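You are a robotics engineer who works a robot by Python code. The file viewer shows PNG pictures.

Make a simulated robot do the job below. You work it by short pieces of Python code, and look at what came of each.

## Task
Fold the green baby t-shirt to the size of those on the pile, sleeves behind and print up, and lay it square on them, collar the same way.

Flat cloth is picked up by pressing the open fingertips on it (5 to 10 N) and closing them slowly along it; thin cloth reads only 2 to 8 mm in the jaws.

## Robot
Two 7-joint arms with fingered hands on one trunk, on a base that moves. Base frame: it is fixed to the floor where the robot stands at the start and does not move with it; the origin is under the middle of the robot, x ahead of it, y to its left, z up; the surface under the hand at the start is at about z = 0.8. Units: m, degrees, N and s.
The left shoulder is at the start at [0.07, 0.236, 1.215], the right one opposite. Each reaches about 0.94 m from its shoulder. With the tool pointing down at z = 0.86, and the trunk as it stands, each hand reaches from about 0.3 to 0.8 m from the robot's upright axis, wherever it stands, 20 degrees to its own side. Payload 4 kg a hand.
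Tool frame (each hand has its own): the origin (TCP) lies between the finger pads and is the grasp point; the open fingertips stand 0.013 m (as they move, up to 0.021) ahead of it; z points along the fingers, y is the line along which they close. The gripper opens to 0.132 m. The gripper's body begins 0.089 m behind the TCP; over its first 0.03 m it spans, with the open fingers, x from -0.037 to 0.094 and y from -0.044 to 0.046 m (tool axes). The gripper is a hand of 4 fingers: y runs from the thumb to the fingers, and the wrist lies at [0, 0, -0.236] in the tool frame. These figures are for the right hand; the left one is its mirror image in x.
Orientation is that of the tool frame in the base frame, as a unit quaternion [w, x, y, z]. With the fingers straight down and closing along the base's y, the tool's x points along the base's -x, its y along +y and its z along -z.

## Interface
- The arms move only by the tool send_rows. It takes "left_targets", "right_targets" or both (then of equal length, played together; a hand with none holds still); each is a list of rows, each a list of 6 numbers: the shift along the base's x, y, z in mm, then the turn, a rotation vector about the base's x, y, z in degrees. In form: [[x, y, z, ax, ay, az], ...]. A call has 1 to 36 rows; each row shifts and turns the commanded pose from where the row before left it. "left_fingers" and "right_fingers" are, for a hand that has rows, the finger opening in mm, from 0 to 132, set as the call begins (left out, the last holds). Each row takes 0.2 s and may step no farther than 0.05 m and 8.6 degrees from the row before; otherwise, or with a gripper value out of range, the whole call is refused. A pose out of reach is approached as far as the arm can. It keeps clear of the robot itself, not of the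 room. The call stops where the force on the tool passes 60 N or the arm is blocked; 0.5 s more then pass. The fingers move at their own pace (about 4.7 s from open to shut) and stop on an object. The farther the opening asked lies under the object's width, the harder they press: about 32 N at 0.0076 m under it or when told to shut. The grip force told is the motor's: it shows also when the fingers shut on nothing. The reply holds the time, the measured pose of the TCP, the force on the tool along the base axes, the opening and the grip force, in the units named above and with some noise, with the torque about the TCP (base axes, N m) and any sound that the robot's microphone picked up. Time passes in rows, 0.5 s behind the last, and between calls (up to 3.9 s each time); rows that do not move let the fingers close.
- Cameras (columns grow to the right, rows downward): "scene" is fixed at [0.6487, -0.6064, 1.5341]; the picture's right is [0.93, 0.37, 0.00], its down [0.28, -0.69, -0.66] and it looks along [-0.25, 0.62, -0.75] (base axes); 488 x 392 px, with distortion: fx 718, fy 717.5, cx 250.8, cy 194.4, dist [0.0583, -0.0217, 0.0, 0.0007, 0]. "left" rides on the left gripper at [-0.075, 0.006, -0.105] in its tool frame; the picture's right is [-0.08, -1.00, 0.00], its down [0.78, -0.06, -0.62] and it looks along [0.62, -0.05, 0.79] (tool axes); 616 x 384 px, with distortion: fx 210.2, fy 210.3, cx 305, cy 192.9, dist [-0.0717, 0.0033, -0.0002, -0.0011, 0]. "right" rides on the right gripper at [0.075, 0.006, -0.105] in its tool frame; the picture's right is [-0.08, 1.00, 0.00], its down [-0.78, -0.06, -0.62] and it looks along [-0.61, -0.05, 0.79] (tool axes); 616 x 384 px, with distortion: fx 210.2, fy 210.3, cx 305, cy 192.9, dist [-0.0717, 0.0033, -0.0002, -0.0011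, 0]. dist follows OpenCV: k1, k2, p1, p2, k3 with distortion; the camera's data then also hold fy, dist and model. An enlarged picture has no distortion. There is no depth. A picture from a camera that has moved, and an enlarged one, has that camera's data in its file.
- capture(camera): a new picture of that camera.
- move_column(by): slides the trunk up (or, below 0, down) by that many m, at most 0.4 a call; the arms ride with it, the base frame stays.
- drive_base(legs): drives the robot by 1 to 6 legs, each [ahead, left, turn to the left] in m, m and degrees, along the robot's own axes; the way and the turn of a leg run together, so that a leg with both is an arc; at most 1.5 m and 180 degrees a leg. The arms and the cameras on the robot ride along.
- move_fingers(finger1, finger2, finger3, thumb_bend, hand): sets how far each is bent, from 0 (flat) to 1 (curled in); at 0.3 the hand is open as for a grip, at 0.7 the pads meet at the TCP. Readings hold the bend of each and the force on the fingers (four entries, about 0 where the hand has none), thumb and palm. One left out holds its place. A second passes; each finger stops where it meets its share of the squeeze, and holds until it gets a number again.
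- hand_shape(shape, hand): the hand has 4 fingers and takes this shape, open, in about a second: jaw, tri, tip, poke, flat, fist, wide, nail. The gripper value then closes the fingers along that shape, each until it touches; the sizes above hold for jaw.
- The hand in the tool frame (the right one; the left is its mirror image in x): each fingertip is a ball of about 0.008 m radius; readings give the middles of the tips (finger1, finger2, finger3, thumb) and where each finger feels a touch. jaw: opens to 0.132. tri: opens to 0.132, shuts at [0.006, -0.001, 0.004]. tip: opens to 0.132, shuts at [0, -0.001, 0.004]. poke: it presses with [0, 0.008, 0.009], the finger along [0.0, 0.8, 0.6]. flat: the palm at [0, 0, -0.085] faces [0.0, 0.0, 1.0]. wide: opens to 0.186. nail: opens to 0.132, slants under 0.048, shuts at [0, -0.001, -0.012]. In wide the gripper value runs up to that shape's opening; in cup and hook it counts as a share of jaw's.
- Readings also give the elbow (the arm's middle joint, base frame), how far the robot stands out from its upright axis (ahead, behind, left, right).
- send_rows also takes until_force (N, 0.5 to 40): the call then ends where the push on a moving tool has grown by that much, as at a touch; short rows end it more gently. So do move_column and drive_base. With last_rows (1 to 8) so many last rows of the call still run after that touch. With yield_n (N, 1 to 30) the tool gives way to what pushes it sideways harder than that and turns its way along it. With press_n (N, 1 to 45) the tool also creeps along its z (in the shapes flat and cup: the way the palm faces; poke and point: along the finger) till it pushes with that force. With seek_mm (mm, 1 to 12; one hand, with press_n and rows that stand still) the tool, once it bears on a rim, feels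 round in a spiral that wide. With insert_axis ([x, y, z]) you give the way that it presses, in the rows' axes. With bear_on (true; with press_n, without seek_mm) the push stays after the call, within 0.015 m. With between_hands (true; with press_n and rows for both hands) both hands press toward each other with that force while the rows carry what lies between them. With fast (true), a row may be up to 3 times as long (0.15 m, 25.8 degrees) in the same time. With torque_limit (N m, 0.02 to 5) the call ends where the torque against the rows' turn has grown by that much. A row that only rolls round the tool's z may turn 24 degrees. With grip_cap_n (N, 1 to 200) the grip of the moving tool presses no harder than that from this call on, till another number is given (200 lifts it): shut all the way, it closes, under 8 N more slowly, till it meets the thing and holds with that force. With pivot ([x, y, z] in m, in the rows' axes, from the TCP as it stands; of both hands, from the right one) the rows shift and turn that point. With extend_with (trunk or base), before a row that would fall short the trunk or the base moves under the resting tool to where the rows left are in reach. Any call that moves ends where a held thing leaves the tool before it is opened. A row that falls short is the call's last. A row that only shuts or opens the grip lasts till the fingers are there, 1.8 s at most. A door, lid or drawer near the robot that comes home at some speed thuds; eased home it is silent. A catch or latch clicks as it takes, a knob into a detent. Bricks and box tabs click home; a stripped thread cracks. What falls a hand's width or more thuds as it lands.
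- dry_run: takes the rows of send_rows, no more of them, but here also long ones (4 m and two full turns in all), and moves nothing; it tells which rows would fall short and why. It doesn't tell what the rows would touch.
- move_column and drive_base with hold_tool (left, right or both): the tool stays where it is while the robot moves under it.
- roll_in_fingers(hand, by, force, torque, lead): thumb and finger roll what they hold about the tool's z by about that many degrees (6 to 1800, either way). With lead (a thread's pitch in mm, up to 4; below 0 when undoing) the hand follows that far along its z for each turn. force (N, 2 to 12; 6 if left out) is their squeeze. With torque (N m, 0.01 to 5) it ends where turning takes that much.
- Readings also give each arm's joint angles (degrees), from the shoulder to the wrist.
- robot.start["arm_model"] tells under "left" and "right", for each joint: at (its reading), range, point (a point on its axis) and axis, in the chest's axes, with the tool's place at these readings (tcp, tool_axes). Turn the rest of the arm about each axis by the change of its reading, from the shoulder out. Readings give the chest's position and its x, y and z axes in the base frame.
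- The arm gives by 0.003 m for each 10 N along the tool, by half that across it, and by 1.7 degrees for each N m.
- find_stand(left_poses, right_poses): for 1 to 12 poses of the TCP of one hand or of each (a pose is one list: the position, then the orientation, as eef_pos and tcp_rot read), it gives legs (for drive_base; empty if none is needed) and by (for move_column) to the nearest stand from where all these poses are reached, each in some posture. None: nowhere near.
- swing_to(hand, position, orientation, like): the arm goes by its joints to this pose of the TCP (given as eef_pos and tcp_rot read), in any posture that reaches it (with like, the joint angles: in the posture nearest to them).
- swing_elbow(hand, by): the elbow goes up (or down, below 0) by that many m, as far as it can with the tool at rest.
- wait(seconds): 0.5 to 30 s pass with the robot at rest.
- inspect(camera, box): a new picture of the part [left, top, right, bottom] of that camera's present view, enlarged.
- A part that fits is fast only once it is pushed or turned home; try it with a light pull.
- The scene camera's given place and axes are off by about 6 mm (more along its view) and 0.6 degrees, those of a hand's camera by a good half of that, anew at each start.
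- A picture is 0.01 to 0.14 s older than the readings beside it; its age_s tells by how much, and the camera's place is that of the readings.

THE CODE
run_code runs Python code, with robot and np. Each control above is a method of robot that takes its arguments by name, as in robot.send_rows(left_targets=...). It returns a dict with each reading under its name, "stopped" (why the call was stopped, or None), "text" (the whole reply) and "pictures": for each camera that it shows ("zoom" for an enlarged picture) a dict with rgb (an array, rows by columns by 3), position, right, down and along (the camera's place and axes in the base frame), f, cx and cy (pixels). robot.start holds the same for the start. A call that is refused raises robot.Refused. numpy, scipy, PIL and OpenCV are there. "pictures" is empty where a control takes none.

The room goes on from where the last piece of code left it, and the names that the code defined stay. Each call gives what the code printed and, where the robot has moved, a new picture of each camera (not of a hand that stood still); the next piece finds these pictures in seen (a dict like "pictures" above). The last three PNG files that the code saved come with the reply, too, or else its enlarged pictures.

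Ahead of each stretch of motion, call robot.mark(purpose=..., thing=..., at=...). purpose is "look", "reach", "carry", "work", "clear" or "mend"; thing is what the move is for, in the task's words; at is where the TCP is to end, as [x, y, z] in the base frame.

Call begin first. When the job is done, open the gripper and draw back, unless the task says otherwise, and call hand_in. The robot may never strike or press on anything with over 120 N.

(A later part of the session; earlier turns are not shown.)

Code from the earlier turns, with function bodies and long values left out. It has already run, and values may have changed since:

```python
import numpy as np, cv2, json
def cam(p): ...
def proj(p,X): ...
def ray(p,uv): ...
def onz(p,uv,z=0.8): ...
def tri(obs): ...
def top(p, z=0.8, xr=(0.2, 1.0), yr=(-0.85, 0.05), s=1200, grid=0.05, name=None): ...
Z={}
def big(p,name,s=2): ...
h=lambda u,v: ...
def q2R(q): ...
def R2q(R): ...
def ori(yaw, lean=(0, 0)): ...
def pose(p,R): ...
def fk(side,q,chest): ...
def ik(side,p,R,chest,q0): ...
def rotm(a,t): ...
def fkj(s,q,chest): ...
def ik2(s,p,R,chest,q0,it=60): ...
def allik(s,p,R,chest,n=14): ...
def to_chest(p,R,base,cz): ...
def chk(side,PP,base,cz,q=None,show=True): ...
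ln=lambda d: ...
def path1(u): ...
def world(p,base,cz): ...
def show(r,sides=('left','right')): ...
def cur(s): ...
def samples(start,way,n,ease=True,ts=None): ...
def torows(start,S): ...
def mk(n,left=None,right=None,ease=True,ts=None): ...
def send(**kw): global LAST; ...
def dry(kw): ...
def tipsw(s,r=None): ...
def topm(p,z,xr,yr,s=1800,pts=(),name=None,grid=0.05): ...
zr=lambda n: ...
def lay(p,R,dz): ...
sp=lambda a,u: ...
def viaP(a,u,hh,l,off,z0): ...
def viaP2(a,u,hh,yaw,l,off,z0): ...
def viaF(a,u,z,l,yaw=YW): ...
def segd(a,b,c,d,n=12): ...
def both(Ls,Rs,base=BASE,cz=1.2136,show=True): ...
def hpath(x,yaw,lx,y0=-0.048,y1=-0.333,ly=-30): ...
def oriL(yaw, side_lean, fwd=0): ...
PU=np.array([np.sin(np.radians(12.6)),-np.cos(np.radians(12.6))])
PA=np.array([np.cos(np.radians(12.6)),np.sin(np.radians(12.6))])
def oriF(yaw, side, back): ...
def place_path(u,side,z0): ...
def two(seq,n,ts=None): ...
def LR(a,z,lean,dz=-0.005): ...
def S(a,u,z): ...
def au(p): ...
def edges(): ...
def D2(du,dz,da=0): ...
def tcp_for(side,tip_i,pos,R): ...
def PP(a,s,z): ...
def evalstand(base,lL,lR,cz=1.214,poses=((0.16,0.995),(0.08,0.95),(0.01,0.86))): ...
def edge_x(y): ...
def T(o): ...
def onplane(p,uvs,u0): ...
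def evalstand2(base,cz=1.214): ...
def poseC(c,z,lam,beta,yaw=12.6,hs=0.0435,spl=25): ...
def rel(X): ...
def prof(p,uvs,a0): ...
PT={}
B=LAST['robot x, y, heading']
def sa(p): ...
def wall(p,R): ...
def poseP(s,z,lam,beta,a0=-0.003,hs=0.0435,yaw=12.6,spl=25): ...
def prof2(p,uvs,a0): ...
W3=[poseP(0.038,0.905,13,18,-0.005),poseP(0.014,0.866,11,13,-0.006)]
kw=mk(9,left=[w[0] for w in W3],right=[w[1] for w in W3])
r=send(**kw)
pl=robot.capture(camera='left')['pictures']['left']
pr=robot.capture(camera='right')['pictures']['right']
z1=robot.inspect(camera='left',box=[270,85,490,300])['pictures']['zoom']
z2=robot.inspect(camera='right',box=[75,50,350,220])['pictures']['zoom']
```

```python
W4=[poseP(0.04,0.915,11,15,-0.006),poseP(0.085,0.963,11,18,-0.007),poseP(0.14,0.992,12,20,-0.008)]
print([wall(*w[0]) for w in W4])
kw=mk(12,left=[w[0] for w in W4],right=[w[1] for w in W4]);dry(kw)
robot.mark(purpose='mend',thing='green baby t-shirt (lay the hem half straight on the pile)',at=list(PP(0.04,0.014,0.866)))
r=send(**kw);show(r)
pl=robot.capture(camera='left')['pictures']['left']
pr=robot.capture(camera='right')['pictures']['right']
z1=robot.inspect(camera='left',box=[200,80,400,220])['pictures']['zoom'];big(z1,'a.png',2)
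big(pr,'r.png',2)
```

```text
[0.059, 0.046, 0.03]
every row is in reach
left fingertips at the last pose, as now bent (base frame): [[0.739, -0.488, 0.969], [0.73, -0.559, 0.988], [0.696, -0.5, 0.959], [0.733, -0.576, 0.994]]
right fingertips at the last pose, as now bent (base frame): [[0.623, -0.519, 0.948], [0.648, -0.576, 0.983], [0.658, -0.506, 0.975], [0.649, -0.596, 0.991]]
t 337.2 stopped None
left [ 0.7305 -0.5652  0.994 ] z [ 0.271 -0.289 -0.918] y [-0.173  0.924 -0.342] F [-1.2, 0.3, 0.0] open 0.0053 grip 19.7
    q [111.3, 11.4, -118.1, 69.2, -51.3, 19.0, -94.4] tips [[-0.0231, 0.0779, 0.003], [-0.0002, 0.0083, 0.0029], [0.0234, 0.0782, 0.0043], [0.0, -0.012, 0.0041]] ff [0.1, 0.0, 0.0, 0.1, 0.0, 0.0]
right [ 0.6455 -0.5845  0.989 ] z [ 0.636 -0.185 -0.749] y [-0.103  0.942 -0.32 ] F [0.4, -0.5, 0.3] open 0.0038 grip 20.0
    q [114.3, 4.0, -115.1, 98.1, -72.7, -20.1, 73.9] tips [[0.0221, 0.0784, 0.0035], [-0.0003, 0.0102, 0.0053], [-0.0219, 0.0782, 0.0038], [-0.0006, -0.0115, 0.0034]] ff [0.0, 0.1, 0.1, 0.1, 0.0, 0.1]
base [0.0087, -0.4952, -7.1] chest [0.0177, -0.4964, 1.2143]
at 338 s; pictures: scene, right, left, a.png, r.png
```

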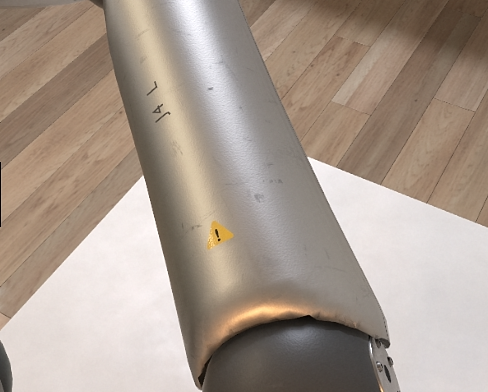

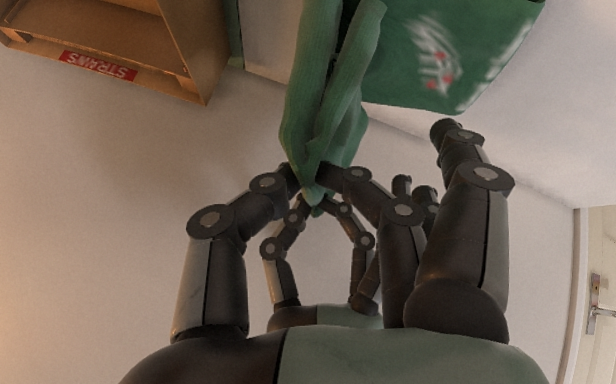

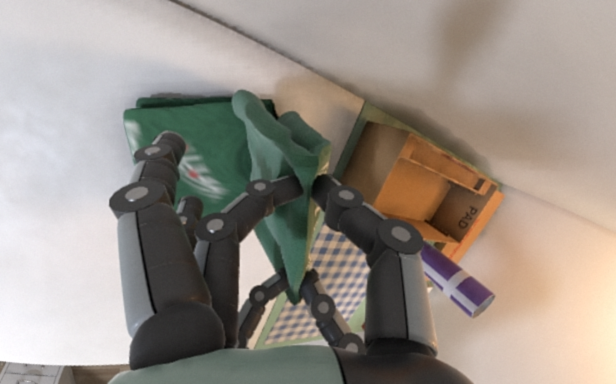

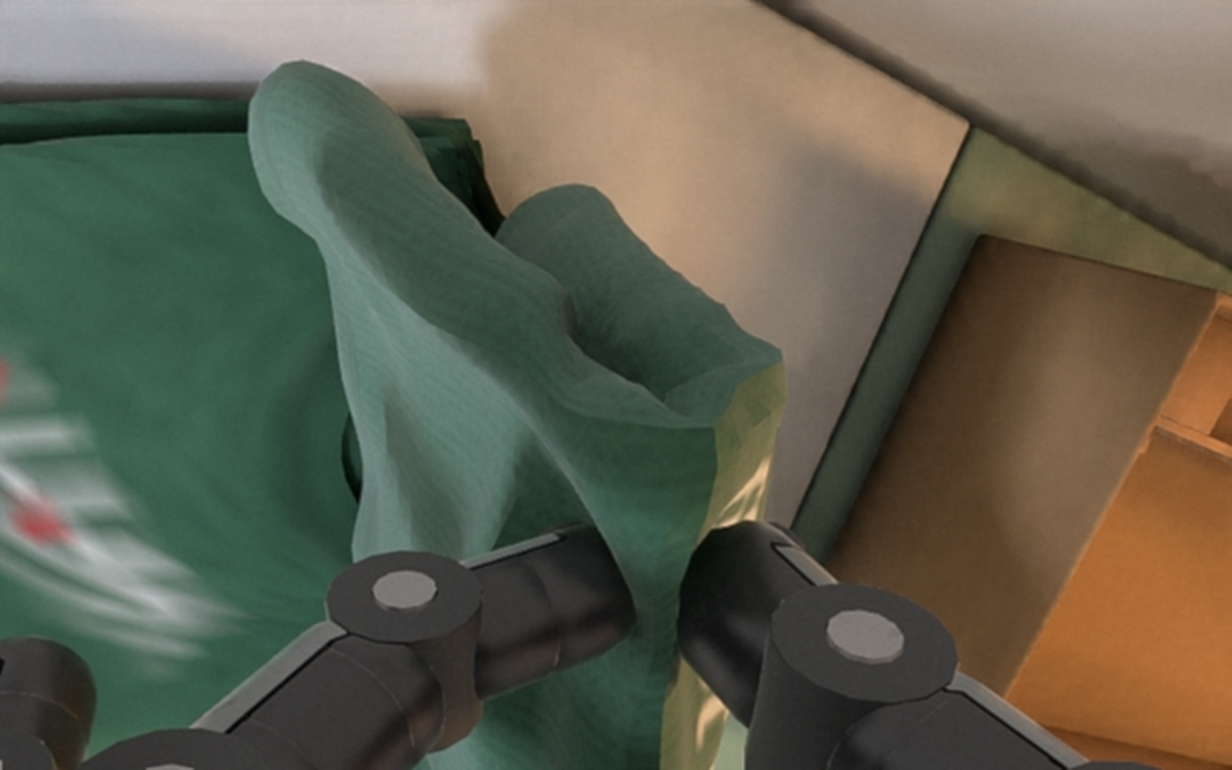

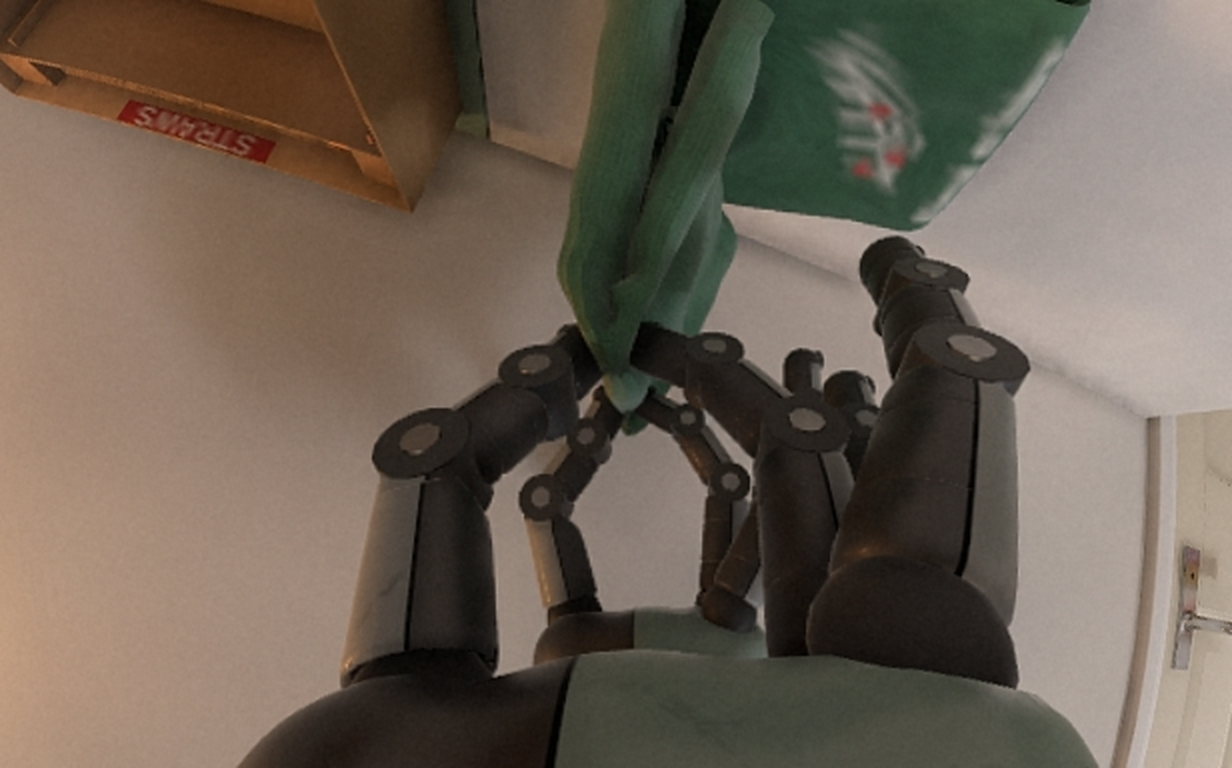

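```python
for z in (0.83,0.85,0.87):
    print(z,'hem far',sa(onz(z1,[h(300,61),h(250,120),h(315,240)],z)).tolist(),'far sh',sa(onz(z1,[h(580,185),h(500,232)],z)).tolist())
for a,b in [((250,120),(737,238)),((300,61),(722,205))]:
    X,e=tri([(z1,[h(*a)]),(pr,[h(*b)])]);print('far hem',sa(X),X[2].round(3),e)
for a0 in (-0.055,-0.07): print(a0,'near hem',prof2(pr,[h(680,250),h(725,160),h(755,80),h(774,15)],a0),'near top',prof2(pr,[h(558,265),h(588,130),h(606,0)],a0-0.01))
print('pile',sa(onz(pl,[h(250,222)],0.832)),sa(onz(z1,[h(40,522)],0.835)))
Z['h1']=z1;Z['h1r']=pr
z2=robot.inspect(camera='right',box=[270,0,400,200])['pictures']['zoom'];big(z2,'b.png',2)
z3=robot.inspect(camera='left',box=[200,170,400,330])['pictures']['zoom'];big(z3,'a.png',2)
```

```text
0.83 hem far [[0.088, 0.123], [0.076, 0.112], [0.051, 0.123]] far sh [[0.064, 0.186], [0.053, 0.166]]
0.85 hem far [[0.088, 0.121], [0.077, 0.111], [0.054, 0.121]] far sh [[0.065, 0.179], [0.056, 0.161]]
0.87 hem far [[0.088, 0.119], [0.078, 0.11], [0.057, 0.119]] far sh [[0.067, 0.173], [0.058, 0.156]]
far hem [0.077 0.114] 0.846 [0.0026, 0.0026]
far hem [0.087 0.129] 0.813 [0.0036, 0.0036]
-0.055 near hem [[0.13, 0.947], [0.123, 0.909], [0.119, 0.871], [0.117, 0.834]] near top [[0.163, 0.964], [0.169, 0.912], [0.182, 0.844]]
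-0.07 near hem [[0.127, 0.956], [0.121, 0.924], [0.118, 0.89], [0.116, 0.858]] near top [[0.155, 0.972], [0.161, 0.927], [0.172, 0.869]]
pile [[0.067 0.002]] [[-0.008  0.057]]
at 338 s; pictures: b.png, a.png
```

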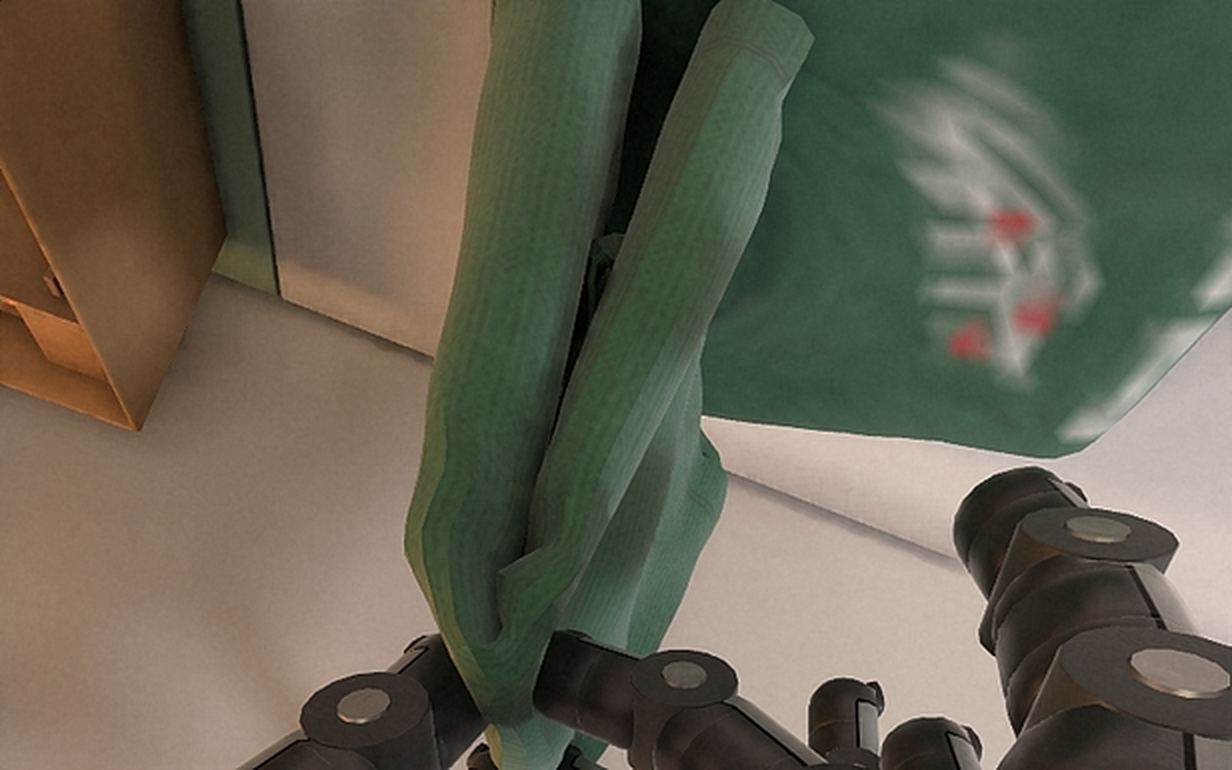

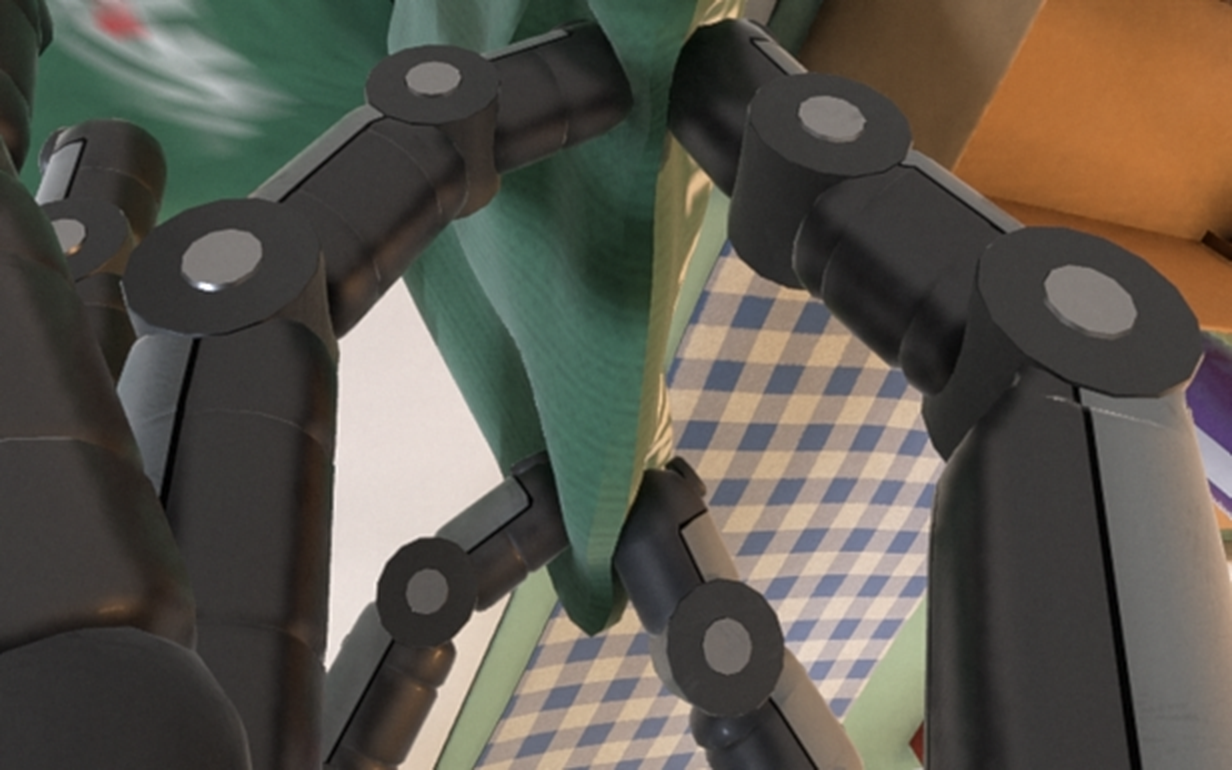

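```python
W5=[poseP(0.176,0.988,14,22,-0.024),poseP(0.17,0.968,14,22,-0.026),poseP(0.115,0.958,12,22,-0.024),poseP(0.068,0.932,10,19,-0.008)]
print([wall(*w[0]) for w in W5])
kw=mk(16,left=[w[0] for w in W5],right=[w[1] for w in W5],ts=[0,0.28,0.42,0.7,1]);dry(kw)
r=send(**kw);show(r)
pl=robot.capture(camera='left')['pictures']['left']
pr=robot.capture(camera='right')['pictures']['right']
z1=robot.inspect(camera='left',box=[200,80,400,220])['pictures']['zoom'];big(z1,'a.png',2)
z2=robot.inspect(camera='right',box=[170,0,400,160])['pictures']['zoom'];big(z2,'b.png',2)
```

```text
[0.037, 0.041, 0.055, 0.051]
every row is in reach
left fingertips at the last pose, as now bent (base frame): [[0.723, -0.417, 0.91], [0.713, -0.488, 0.928], [0.679, -0.429, 0.901], [0.717, -0.506, 0.934]]
right fingertips at the last pose, as now bent (base frame): [[0.606, -0.447, 0.891], [0.632, -0.505, 0.924], [0.641, -0.435, 0.917], [0.633, -0.525, 0.932]]
t 341.6 stopped None
left [ 0.7138 -0.4942  0.9335] z [ 0.236 -0.276 -0.932] y [-0.181  0.929 -0.321] F [-1.4, 0.0, -0.2] open 0.0053 grip 19.9
    q [108.0, 21.5, -120.4, 78.7, -48.5, 14.3, -97.4] tips [[-0.0231, 0.0779, 0.003], [-0.0002, 0.0083, 0.0029], [0.0234, 0.0782, 0.0043], [0.0, -0.012, 0.0041]] ff [0.0, 0.1, 0.1, 0.0, 0.0, 0.0]
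right [ 0.6292 -0.5133  0.9303] z [ 0.62  -0.17  -0.766] y [-0.115  0.946 -0.304] F [0.2, -0.5, 0.3] open 0.0038 grip 20.2
    q [109.9, -8.7, -119.0, 90.7, -70.1, -19.2, 80.2] tips [[0.0221, 0.0784, 0.0035], [-0.0003, 0.0102, 0.0053], [-0.0219, 0.0782, 0.0038], [-0.0006, -0.0115, 0.0034]] ff [0.0, 0.0, 0.1, 0.0, 0.0, 0.0]
base [0.0087, -0.4952, -7.1] chest [0.0173, -0.4962, 1.2147]
at 342 s; pictures: scene, right, left, a.png, b.png
```

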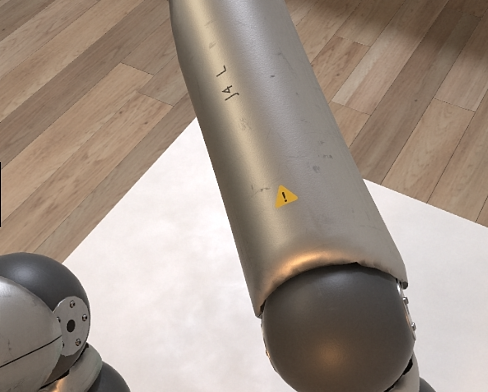

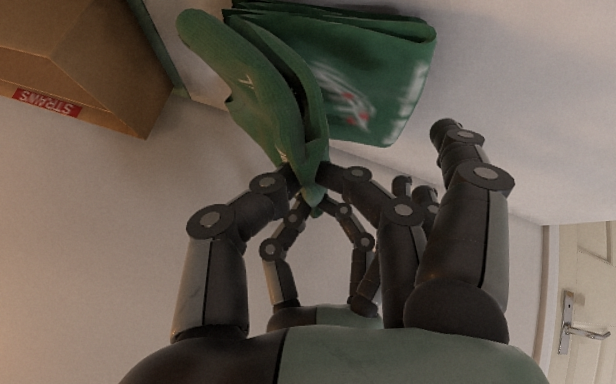

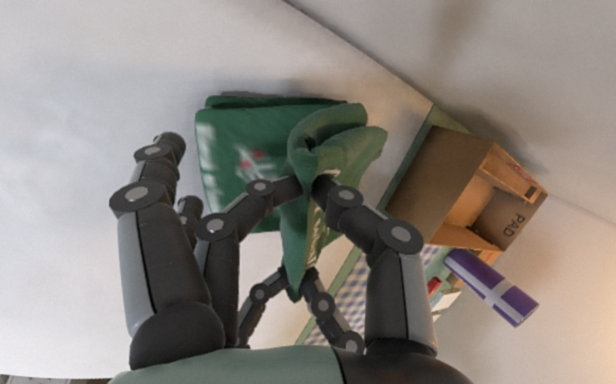

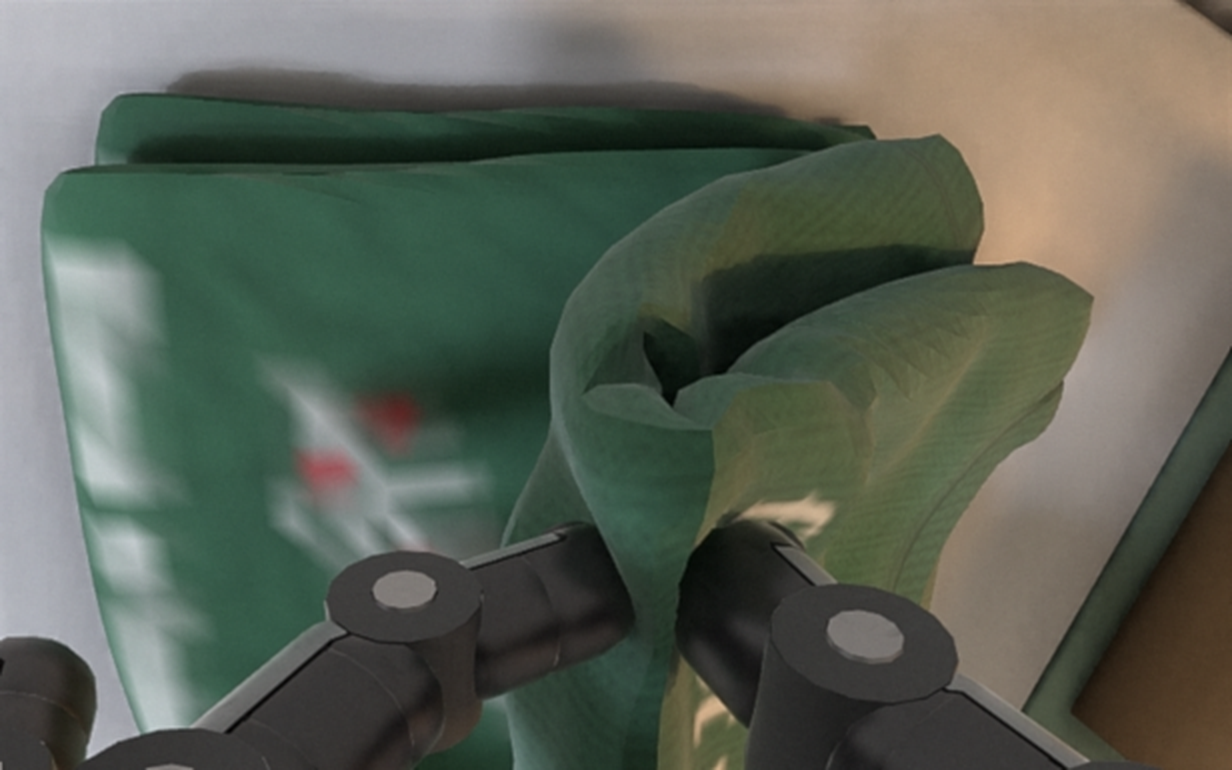

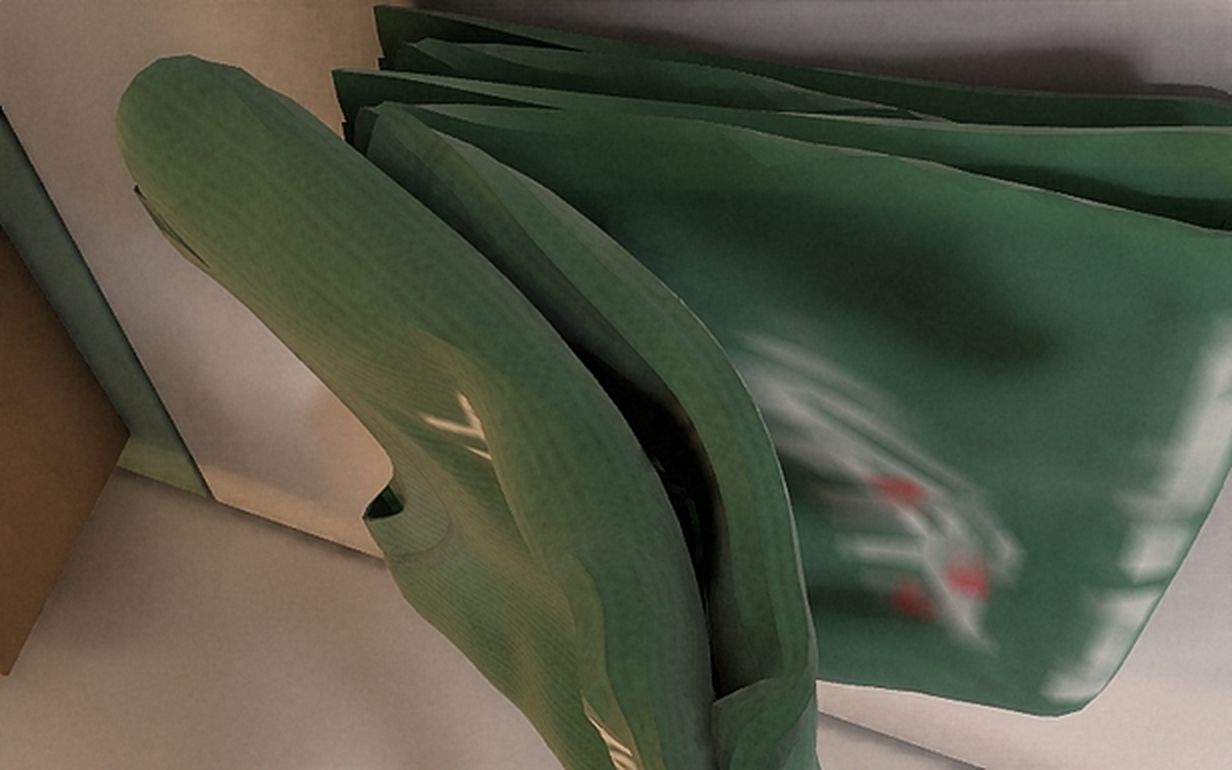

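```python
for z in (0.835,0.845,0.855):
    print(z,'hem far',sa(onz(z1,[h(938,135),h(983,215)],z)).tolist(),'far sh',sa(onz(z1,[h(1020,263),h(1092,298)],z)).tolist(),'far tip',sa(onz(z1,[h(1058,415)],z)).tolist(),'| R near sh',sa(onz(z2,[h(175,57),h(120,110)],z-0.004)).tolist(),'near hem',sa(onz(z2,[h(382,104)],z-0.004)).tolist())
X,e=tri([(z1,[h(1058,415)]),(z2,[h(364,518)])]);print('far tip',sa(X),X[2].round(3),e)
print('pile near sh (R)',sa(onz(z2,[h(333,70),h(372,108)],0.822)))
```

```text
0.835 hem far [[0.076, 0.162], [0.061, 0.176]] far sh [[0.051, 0.188], [0.043, 0.209]] far tip [[0.016, 0.207]] | R near sh [[-0.092, 0.175], [-0.085, 0.192]] near hem [[-0.086, 0.142]]
0.845 hem far [[0.076, 0.155], [0.062, 0.169]] far sh [[0.053, 0.18], [0.045, 0.2]] far tip [[0.02, 0.198]] | R near sh [[-0.098, 0.165], [-0.091, 0.181]] near hem [[-0.092, 0.134]]
0.855 hem far [[0.077, 0.149], [0.064, 0.161]] far sh [[0.055, 0.172], [0.048, 0.191]] far tip [[0.023, 0.189]] | R near sh [[-0.104, 0.154], [-0.098, 0.169]] near hem [[-0.099, 0.126]]
far tip [0.015 0.208] 0.831 [0.0014, 0.0014]
pile near sh (R) [[-0.085  0.155]
 [-0.08   0.151]]
at 342 s; pictures: none, as the robot has not moved
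```

```python
W6=[poseP(0.04,0.905,9,16,0.004),poseP(0.012,0.864,9,13,0.001)]
kw=mk(9,left=[w[0] for w in W6],right=[w[1] for w in W6]);dry(kw)
r=send(**kw);show(r)
pl=robot.capture(camera='left')['pictures']['left']
pr=robot.capture(camera='right')['pictures']['right']
z1=robot.inspect(camera='left',box=[255,85,490,300])['pictures']['zoom'];big(z1,'a.png',2)
z2=robot.inspect(camera='right',box=[75,50,350,220])['pictures']['zoom'];big(z2,'b.png',2)
topm(pl,0.85,(0.56,0.84),(-0.68,-0.38),s=2500,name='c.png',pts=[PT[k] for k in('tipN','tipF','shN','shF','foldF','foldN')])
```

```text
every row is in reach
left fingertips at the last pose, as now bent (base frame): [[0.719, -0.359, 0.849], [0.71, -0.431, 0.862], [0.675, -0.37, 0.841], [0.714, -0.45, 0.865]]
right fingertips at the last pose, as now bent (base frame): [[0.599, -0.388, 0.83], [0.628, -0.448, 0.856], [0.636, -0.377, 0.855], [0.63, -0.468, 0.862]]
t 344.6 stopped None
left [ 0.7113 -0.4383  0.8663] z [ 0.202 -0.187 -0.961] y [-0.194  0.955 -0.226] F [-0.4, 0.2, 0.8] open 0.0053 grip 20.1
    q [104.6, 22.1, -126.9, 77.1, -46.5, 13.6, -100.5] tips [[-0.0231, 0.0779, 0.003], [-0.0002, 0.0083, 0.0029], [0.0234, 0.0782, 0.0043], [0.0, -0.012, 0.0041]] ff [0.0, 0.0, 0.1, 0.0, 0.1, 0.0]
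right [ 0.6266 -0.4568  0.8621] z [ 0.592 -0.09  -0.801] y [-0.145  0.966 -0.216] F [0.5, -0.4, 0.4] open 0.0038 grip 20.4
    q [99.5, -13.3, -118.7, 80.8, -65.3, -23.0, 76.4] tips [[0.0221, 0.0784, 0.0035], [-0.0003, 0.0102, 0.0053], [-0.0219, 0.0782, 0.0038], [-0.0006, -0.0115, 0.0034]] ff [0.1, 0.0, 0.0, 0.0, 0.1, 0.0]
base [0.0087, -0.4952, -7.1] chest [0.0176, -0.4953, 1.2151]
at 345 s; pictures: scene, right, left, a.png, b.png, c.png
```

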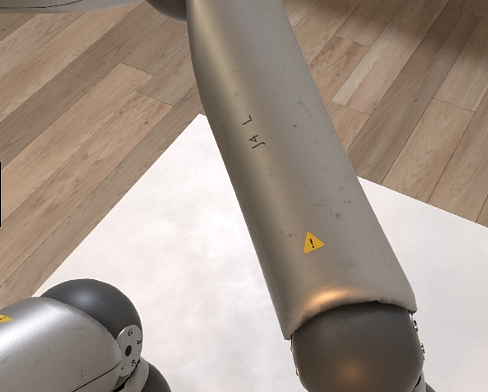

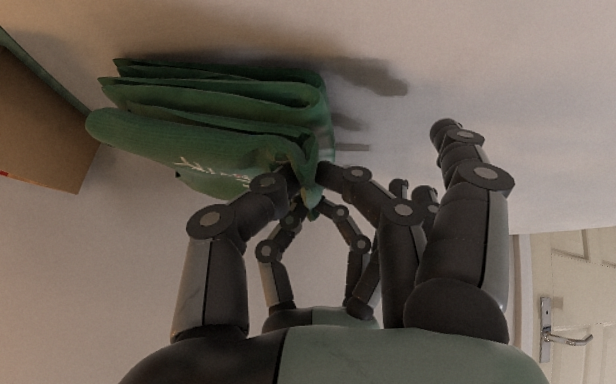

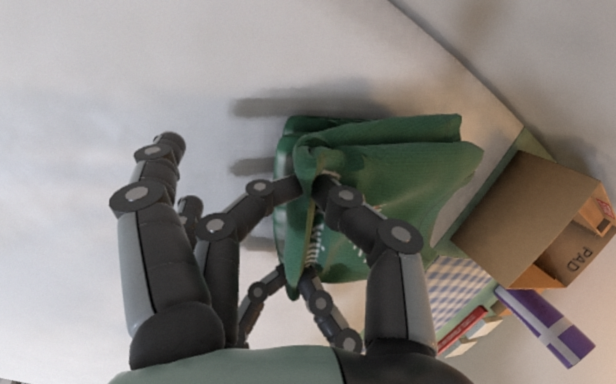

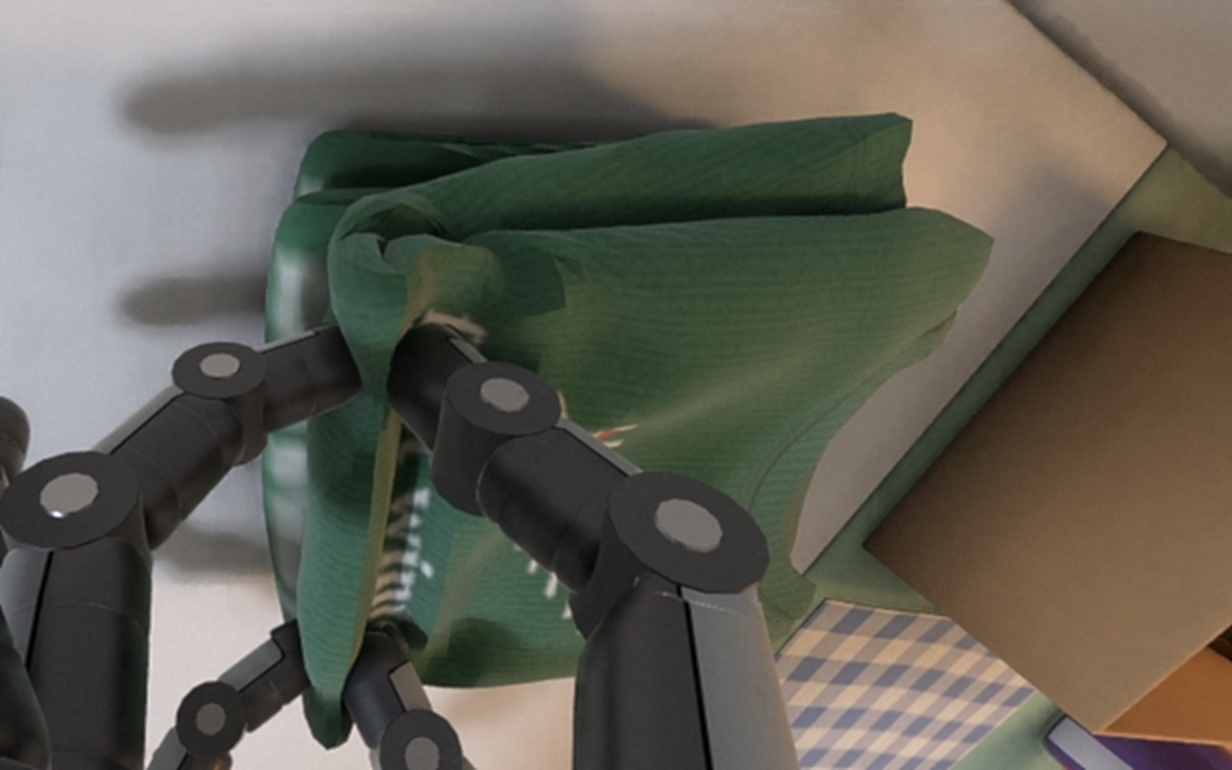

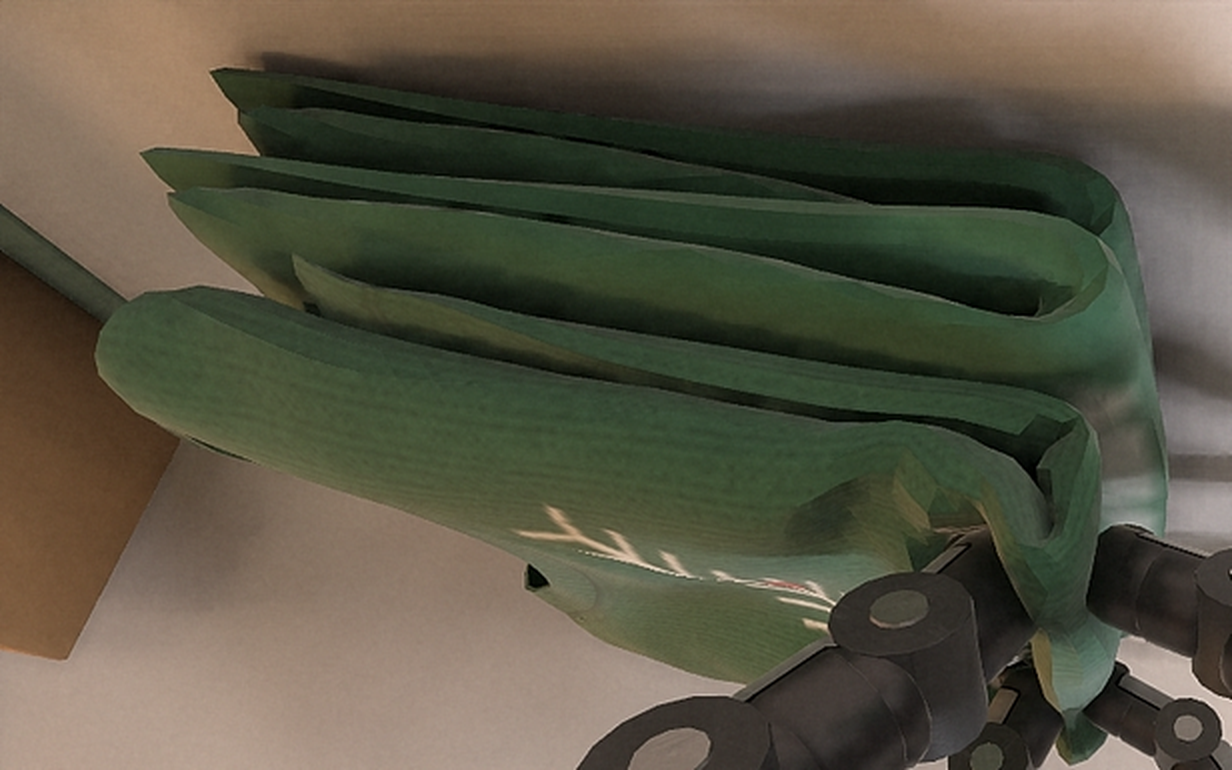

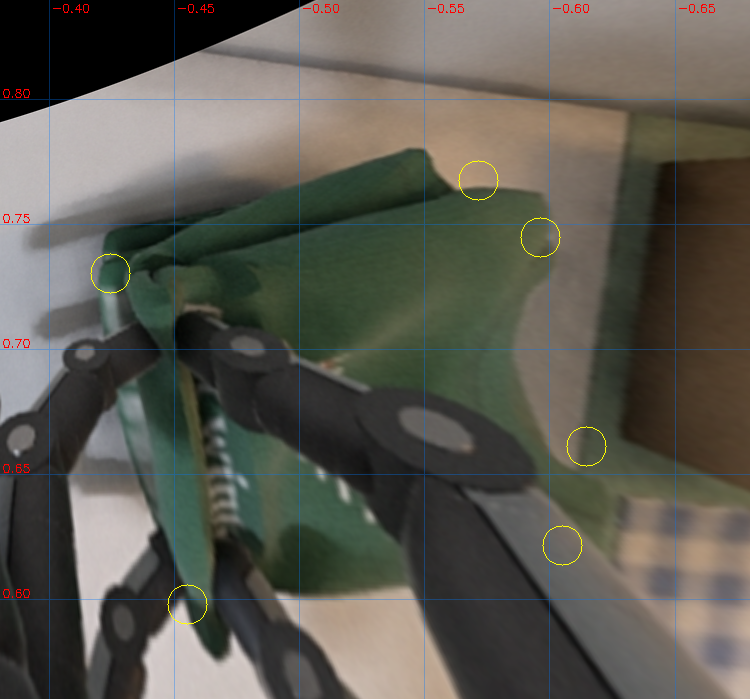

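```python
pL,RL=cur('left');pR,RR=cur('right');pu3=np.r_[PU,0];pa3=np.r_[PA,0]
dl=RL.apply([0,0.016,0]);dr=RR.apply([0,0.016,0])
robot.mark(purpose='clear',thing='green baby t-shirt (let go on the pile)',at=list(pL+dl))
r=send(**mk(6,left=[(pL+dl,RL)],right=[(pR+dr,RR)],ease=False),left_fingers=36,right_fingers=36);show(r)
pl=robot.capture(camera='left')['pictures']['left']
pr=robot.capture(camera='right')['pictures']['right']
z1=robot.inspect(camera='left',box=[255,85,510,310])['pictures']['zoom'];big(z1,'a.png',2)
z2=robot.inspect(camera='right',box=[55,40,350,220])['pictures']['zoom'];big(z2,'b.png',2)
topm(pl,0.85,(0.56,0.84),(-0.68,-0.38),s=2500,name='c.png',pts=[PT[k] for k in('tipN','tipF','shN','shF','foldF','foldN')])
```

```text
t 346.8 stopped None
left [ 0.7084 -0.4238  0.8626] z [ 0.202 -0.187 -0.961] y [-0.194  0.955 -0.226] F [-0.4, 0.1, 0.2] open 0.0372 grip 0.0
    q [104.8, 24.1, -127.4, 78.7, -46.1, 13.0, -101.3] tips [[-0.0235, 0.1028, -0.013], [-0.0008, 0.0263, 0.0047], [0.0226, 0.103, -0.0119], [-0.0004, -0.0281, 0.0031]] ff [0.0, 0.0, 0.0, 0.0, 0.1, 0.1]
right [ 0.6243 -0.4421  0.8588] z [ 0.592 -0.089 -0.801] y [-0.147  0.965 -0.216] F [0.0, -0.3, 0.4] open 0.0372 grip 0.0
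    q [97.7, -15.0, -117.2, 78.2, -66.7, -23.8, 75.5] tips [[0.0229, 0.1025, -0.012], [-0.0001, 0.0264, 0.0043], [-0.0228, 0.1019, -0.0119], [-0.0003, -0.0278, 0.0027]] ff [0.0, 0.1, 0.1, 0.1, 0.0, 0.1]
base [0.0087, -0.4952, -7.1] chest [0.0178, -0.4953, 1.215]
at 347 s; pictures: scene, right, left, a.png, b.png, c.png
```

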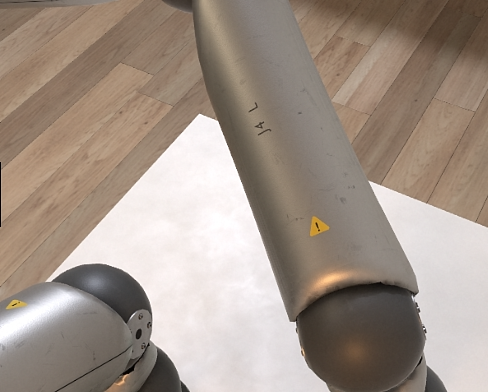

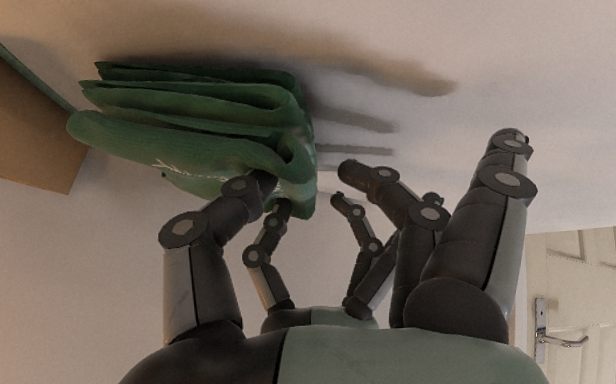

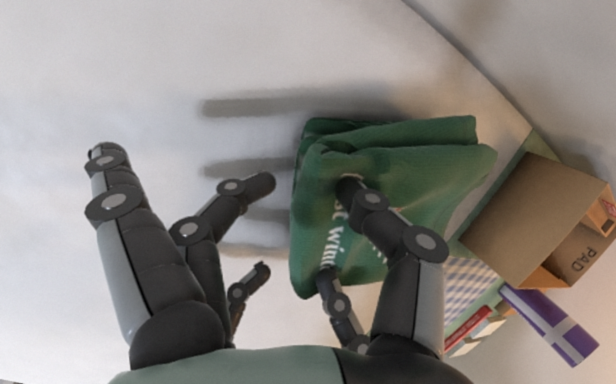

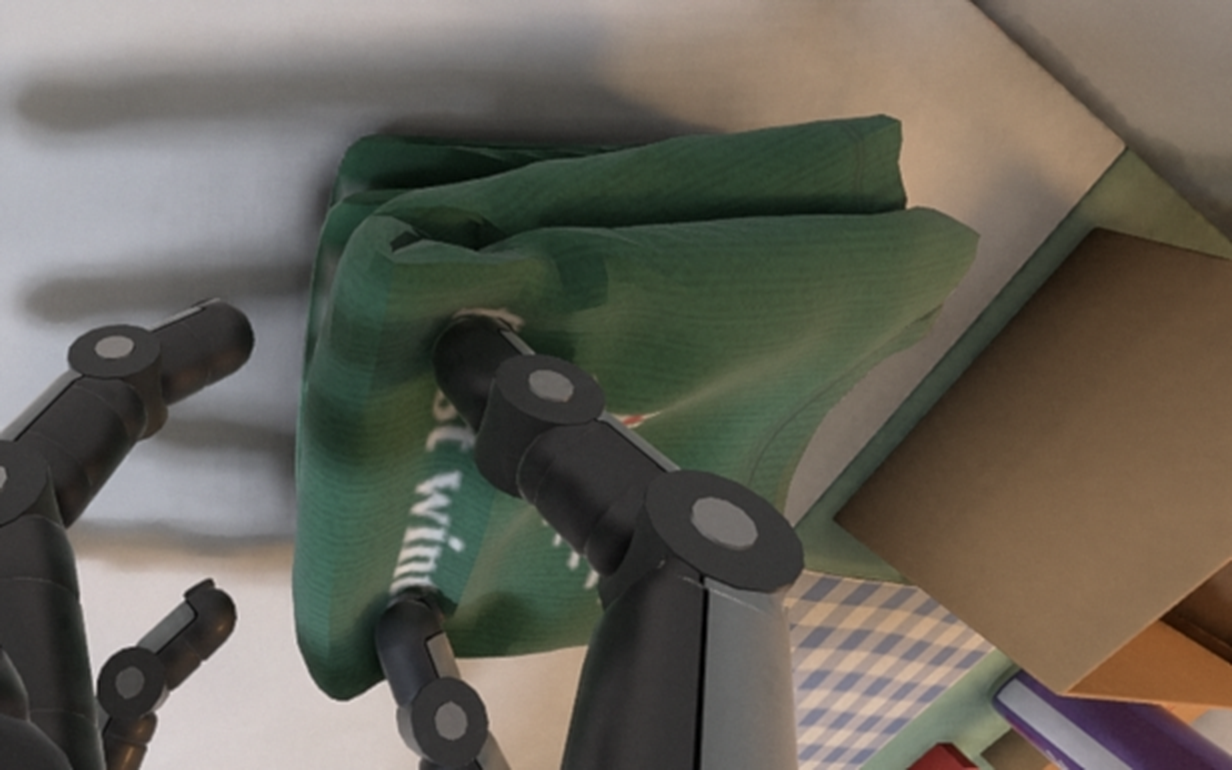

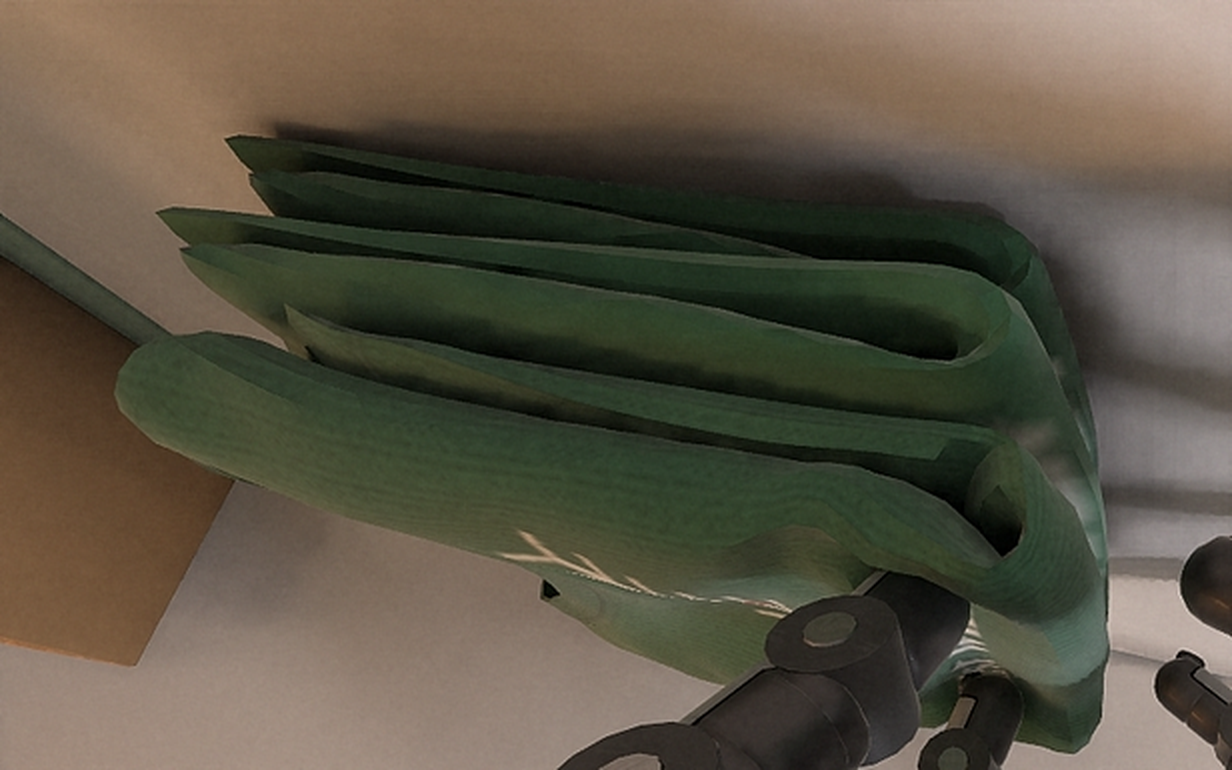

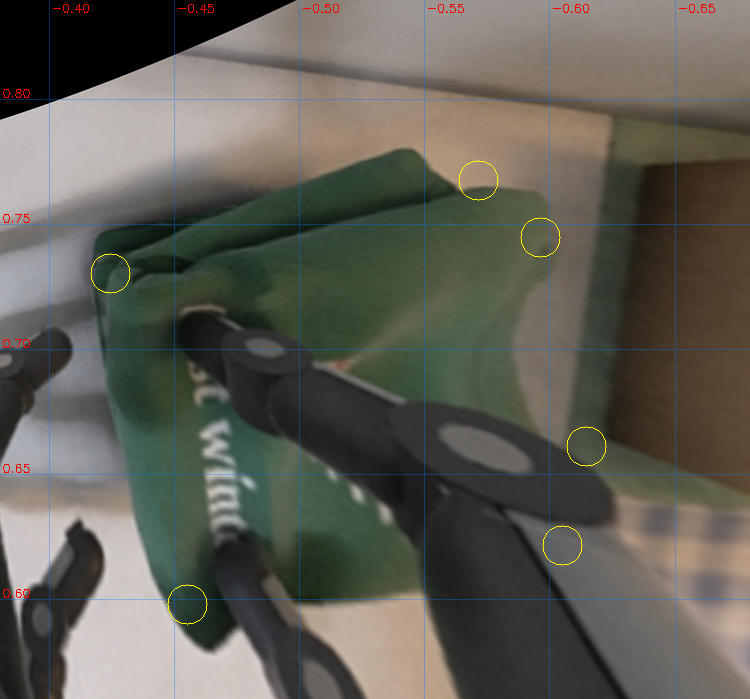

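```python
pL,RL=cur('left');pR,RR=cur('right')
Lw=[(pL+[0,0,0.03]+pu3*0.003,RL),(PP(0.035,-0.005,0.945),oriL(35,6,-8)),(PP(0.015,0.03,0.975),oriL(72,2,-2)),(PP(0.0,0.075,0.965),oriL(102.6,0,0))]
Rw=[(pR+[0,0,0.03]+pu3*0.003,RR),(np.array([0.555,-0.50,0.935]),oriL(12,30,-6)),(np.array([0.49,-0.56,0.95]),oriL(12,22,0)),(np.array([0.46,-0.60,0.95]),oriL(12,18,0))]
both(Lw,Rw,base=B);print([wall(*w) for w in Lw])
kw=mk(19,left=Lw,right=Rw,ts=[0,0.14,0.42,0.73,1]);print(np.linalg.norm(np.array(kw['left_targets'])[:,3:],axis=1).max());dry(kw)
```

```text
L [ 107.   23. -127.   78.  -48.   15. -101.] 0.0 20  R [ 100.  -13. -115.   80.  -69.  -22.   75.] 0.0 10 dist [0.157 0.17  0.131]
  L [ 111.   19. -123.   76.  -63.   18.  -80.] 0.0 21  R [ 113.    1. -115.  107.  -64.  -15.   87.] 0.0 20 dist [0.218 0.228 0.199]
  L [ 114.    5. -130.   63.  -67.   36.  -44.] 0.0 17  R [ 116.   16. -112.  122.  -63.   -8.   85.] 0.0 21 dist [0.245 0.263 0.255]
  L [ 111.   -2. -131.   54.  -67.   41.  -14.] 0.0 16  R [ 117.   23. -112.  128.  -64.   -5.   84.] 0.0 16 dist [0.247 0.273 0.272]
[0.062, 0.082, 0.08, 0.088]
7.9977400444383635
every row is in reach
left fingertips at the last pose, as now bent (base frame): [[0.576, -0.509, 0.977], [0.656, -0.514, 0.96], [0.585, -0.554, 0.977], [0.708, -0.503, 0.962]]
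right fingertips at the last pose, as now bent (base frame): [[0.414, -0.504, 0.954], [0.456, -0.574, 0.945], [0.457, -0.496, 0.969], [0.466, -0.627, 0.947]]
at 347 s; pictures: scene
```

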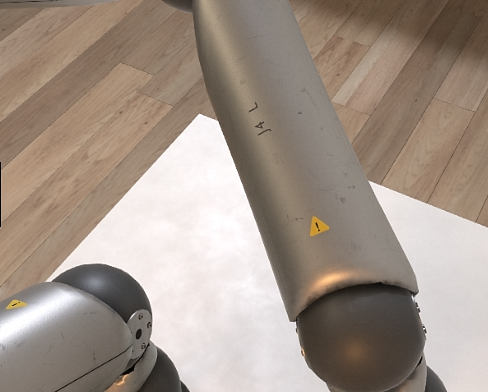

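```python
robot.mark(purpose='reach',thing='green baby t-shirt (square its sides on the pile)',at=list(PP(0.003,0.115,0.84)))
r=send(**kw,left_fingers=132,right_fingers=110);show(r)
r=robot.hand_shape(shape='wide',hand='left');LAST=r;show(r,('left',))
pl=robot.capture(camera='left')['pictures']['left']
pr=robot.capture(camera='right')['pictures']['right']
big(pl,'l.png',2);big(pr,'r.png',2)
topm(pl,0.85,(0.56,0.84),(-0.68,-0.38),s=2500,name='c.png',pts=[PT[k] for k in('tipN','tipF','shN','shF','foldF','foldN')])
Z['f1l']=pl;Z['f1r']=pr
```

```text
t 351.8 stopped None
left [ 0.6815 -0.5084  0.9653] z [-0.     0.003 -1.   ] y [-0.977 -0.214 -0.   ] F [-0.1, 0.3, 0.4] open 0.132 grip 0.1
    q [108.5, 0.0, -122.4, 51.8, -75.7, 34.0, -20.0] tips [[-0.0235, 0.1028, -0.013], [0.001, 0.0743, 0.0053], [0.0226, 0.103, -0.0119], [0.0002, -0.0746, 0.0037]] ff [0.0, 0.1, 0.0, 0.0, 0.1, 0.0]
right [ 0.4599 -0.6     0.9497] z [ 0.3    0.072 -0.951] y [-0.211  0.978  0.007] F [-0.2, 0.2, 0.3] open 0.1099 grip 0.0
    q [112.1, 24.5, -106.4, 127.7, -69.9, -6.4, 83.3] tips [[0.0229, 0.1025, -0.012], [0.0002, 0.062, 0.0055], [-0.0228, 0.1019, -0.0119], [0.0001, -0.0647, 0.0038]] ff [0.0, 0.0, 0.1, 0.1, 0.0, 0.0]
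base [0.0087, -0.4952, -7.1] chest [0.017, -0.497, 1.2148]
t 352.7 stopped None
left [ 0.6815 -0.5088  0.9654] z [-0.     0.003 -1.   ] y [-0.977 -0.214 -0.   ] F [-0.2, 0.1, 0.5] open 0.1841 grip 0.0
    q [108.5, 0.0, -122.5, 51.8, -75.7, 34.1, -20.0] tips [[-0.0235, 0.1028, -0.013], [0.0002, 0.1011, -0.0112], [0.0226, 0.103, -0.0119], [0.0, -0.1016, -0.0152]] ff [0.0, 0.0, 0.0, 0.0, 0.0, 0.0]
base [0.0087, -0.4952, -7.1] chest [0.017, -0.4972, 1.2148]
at 353 s; pictures: scene, right, left, l.png, r.png, c.png
```

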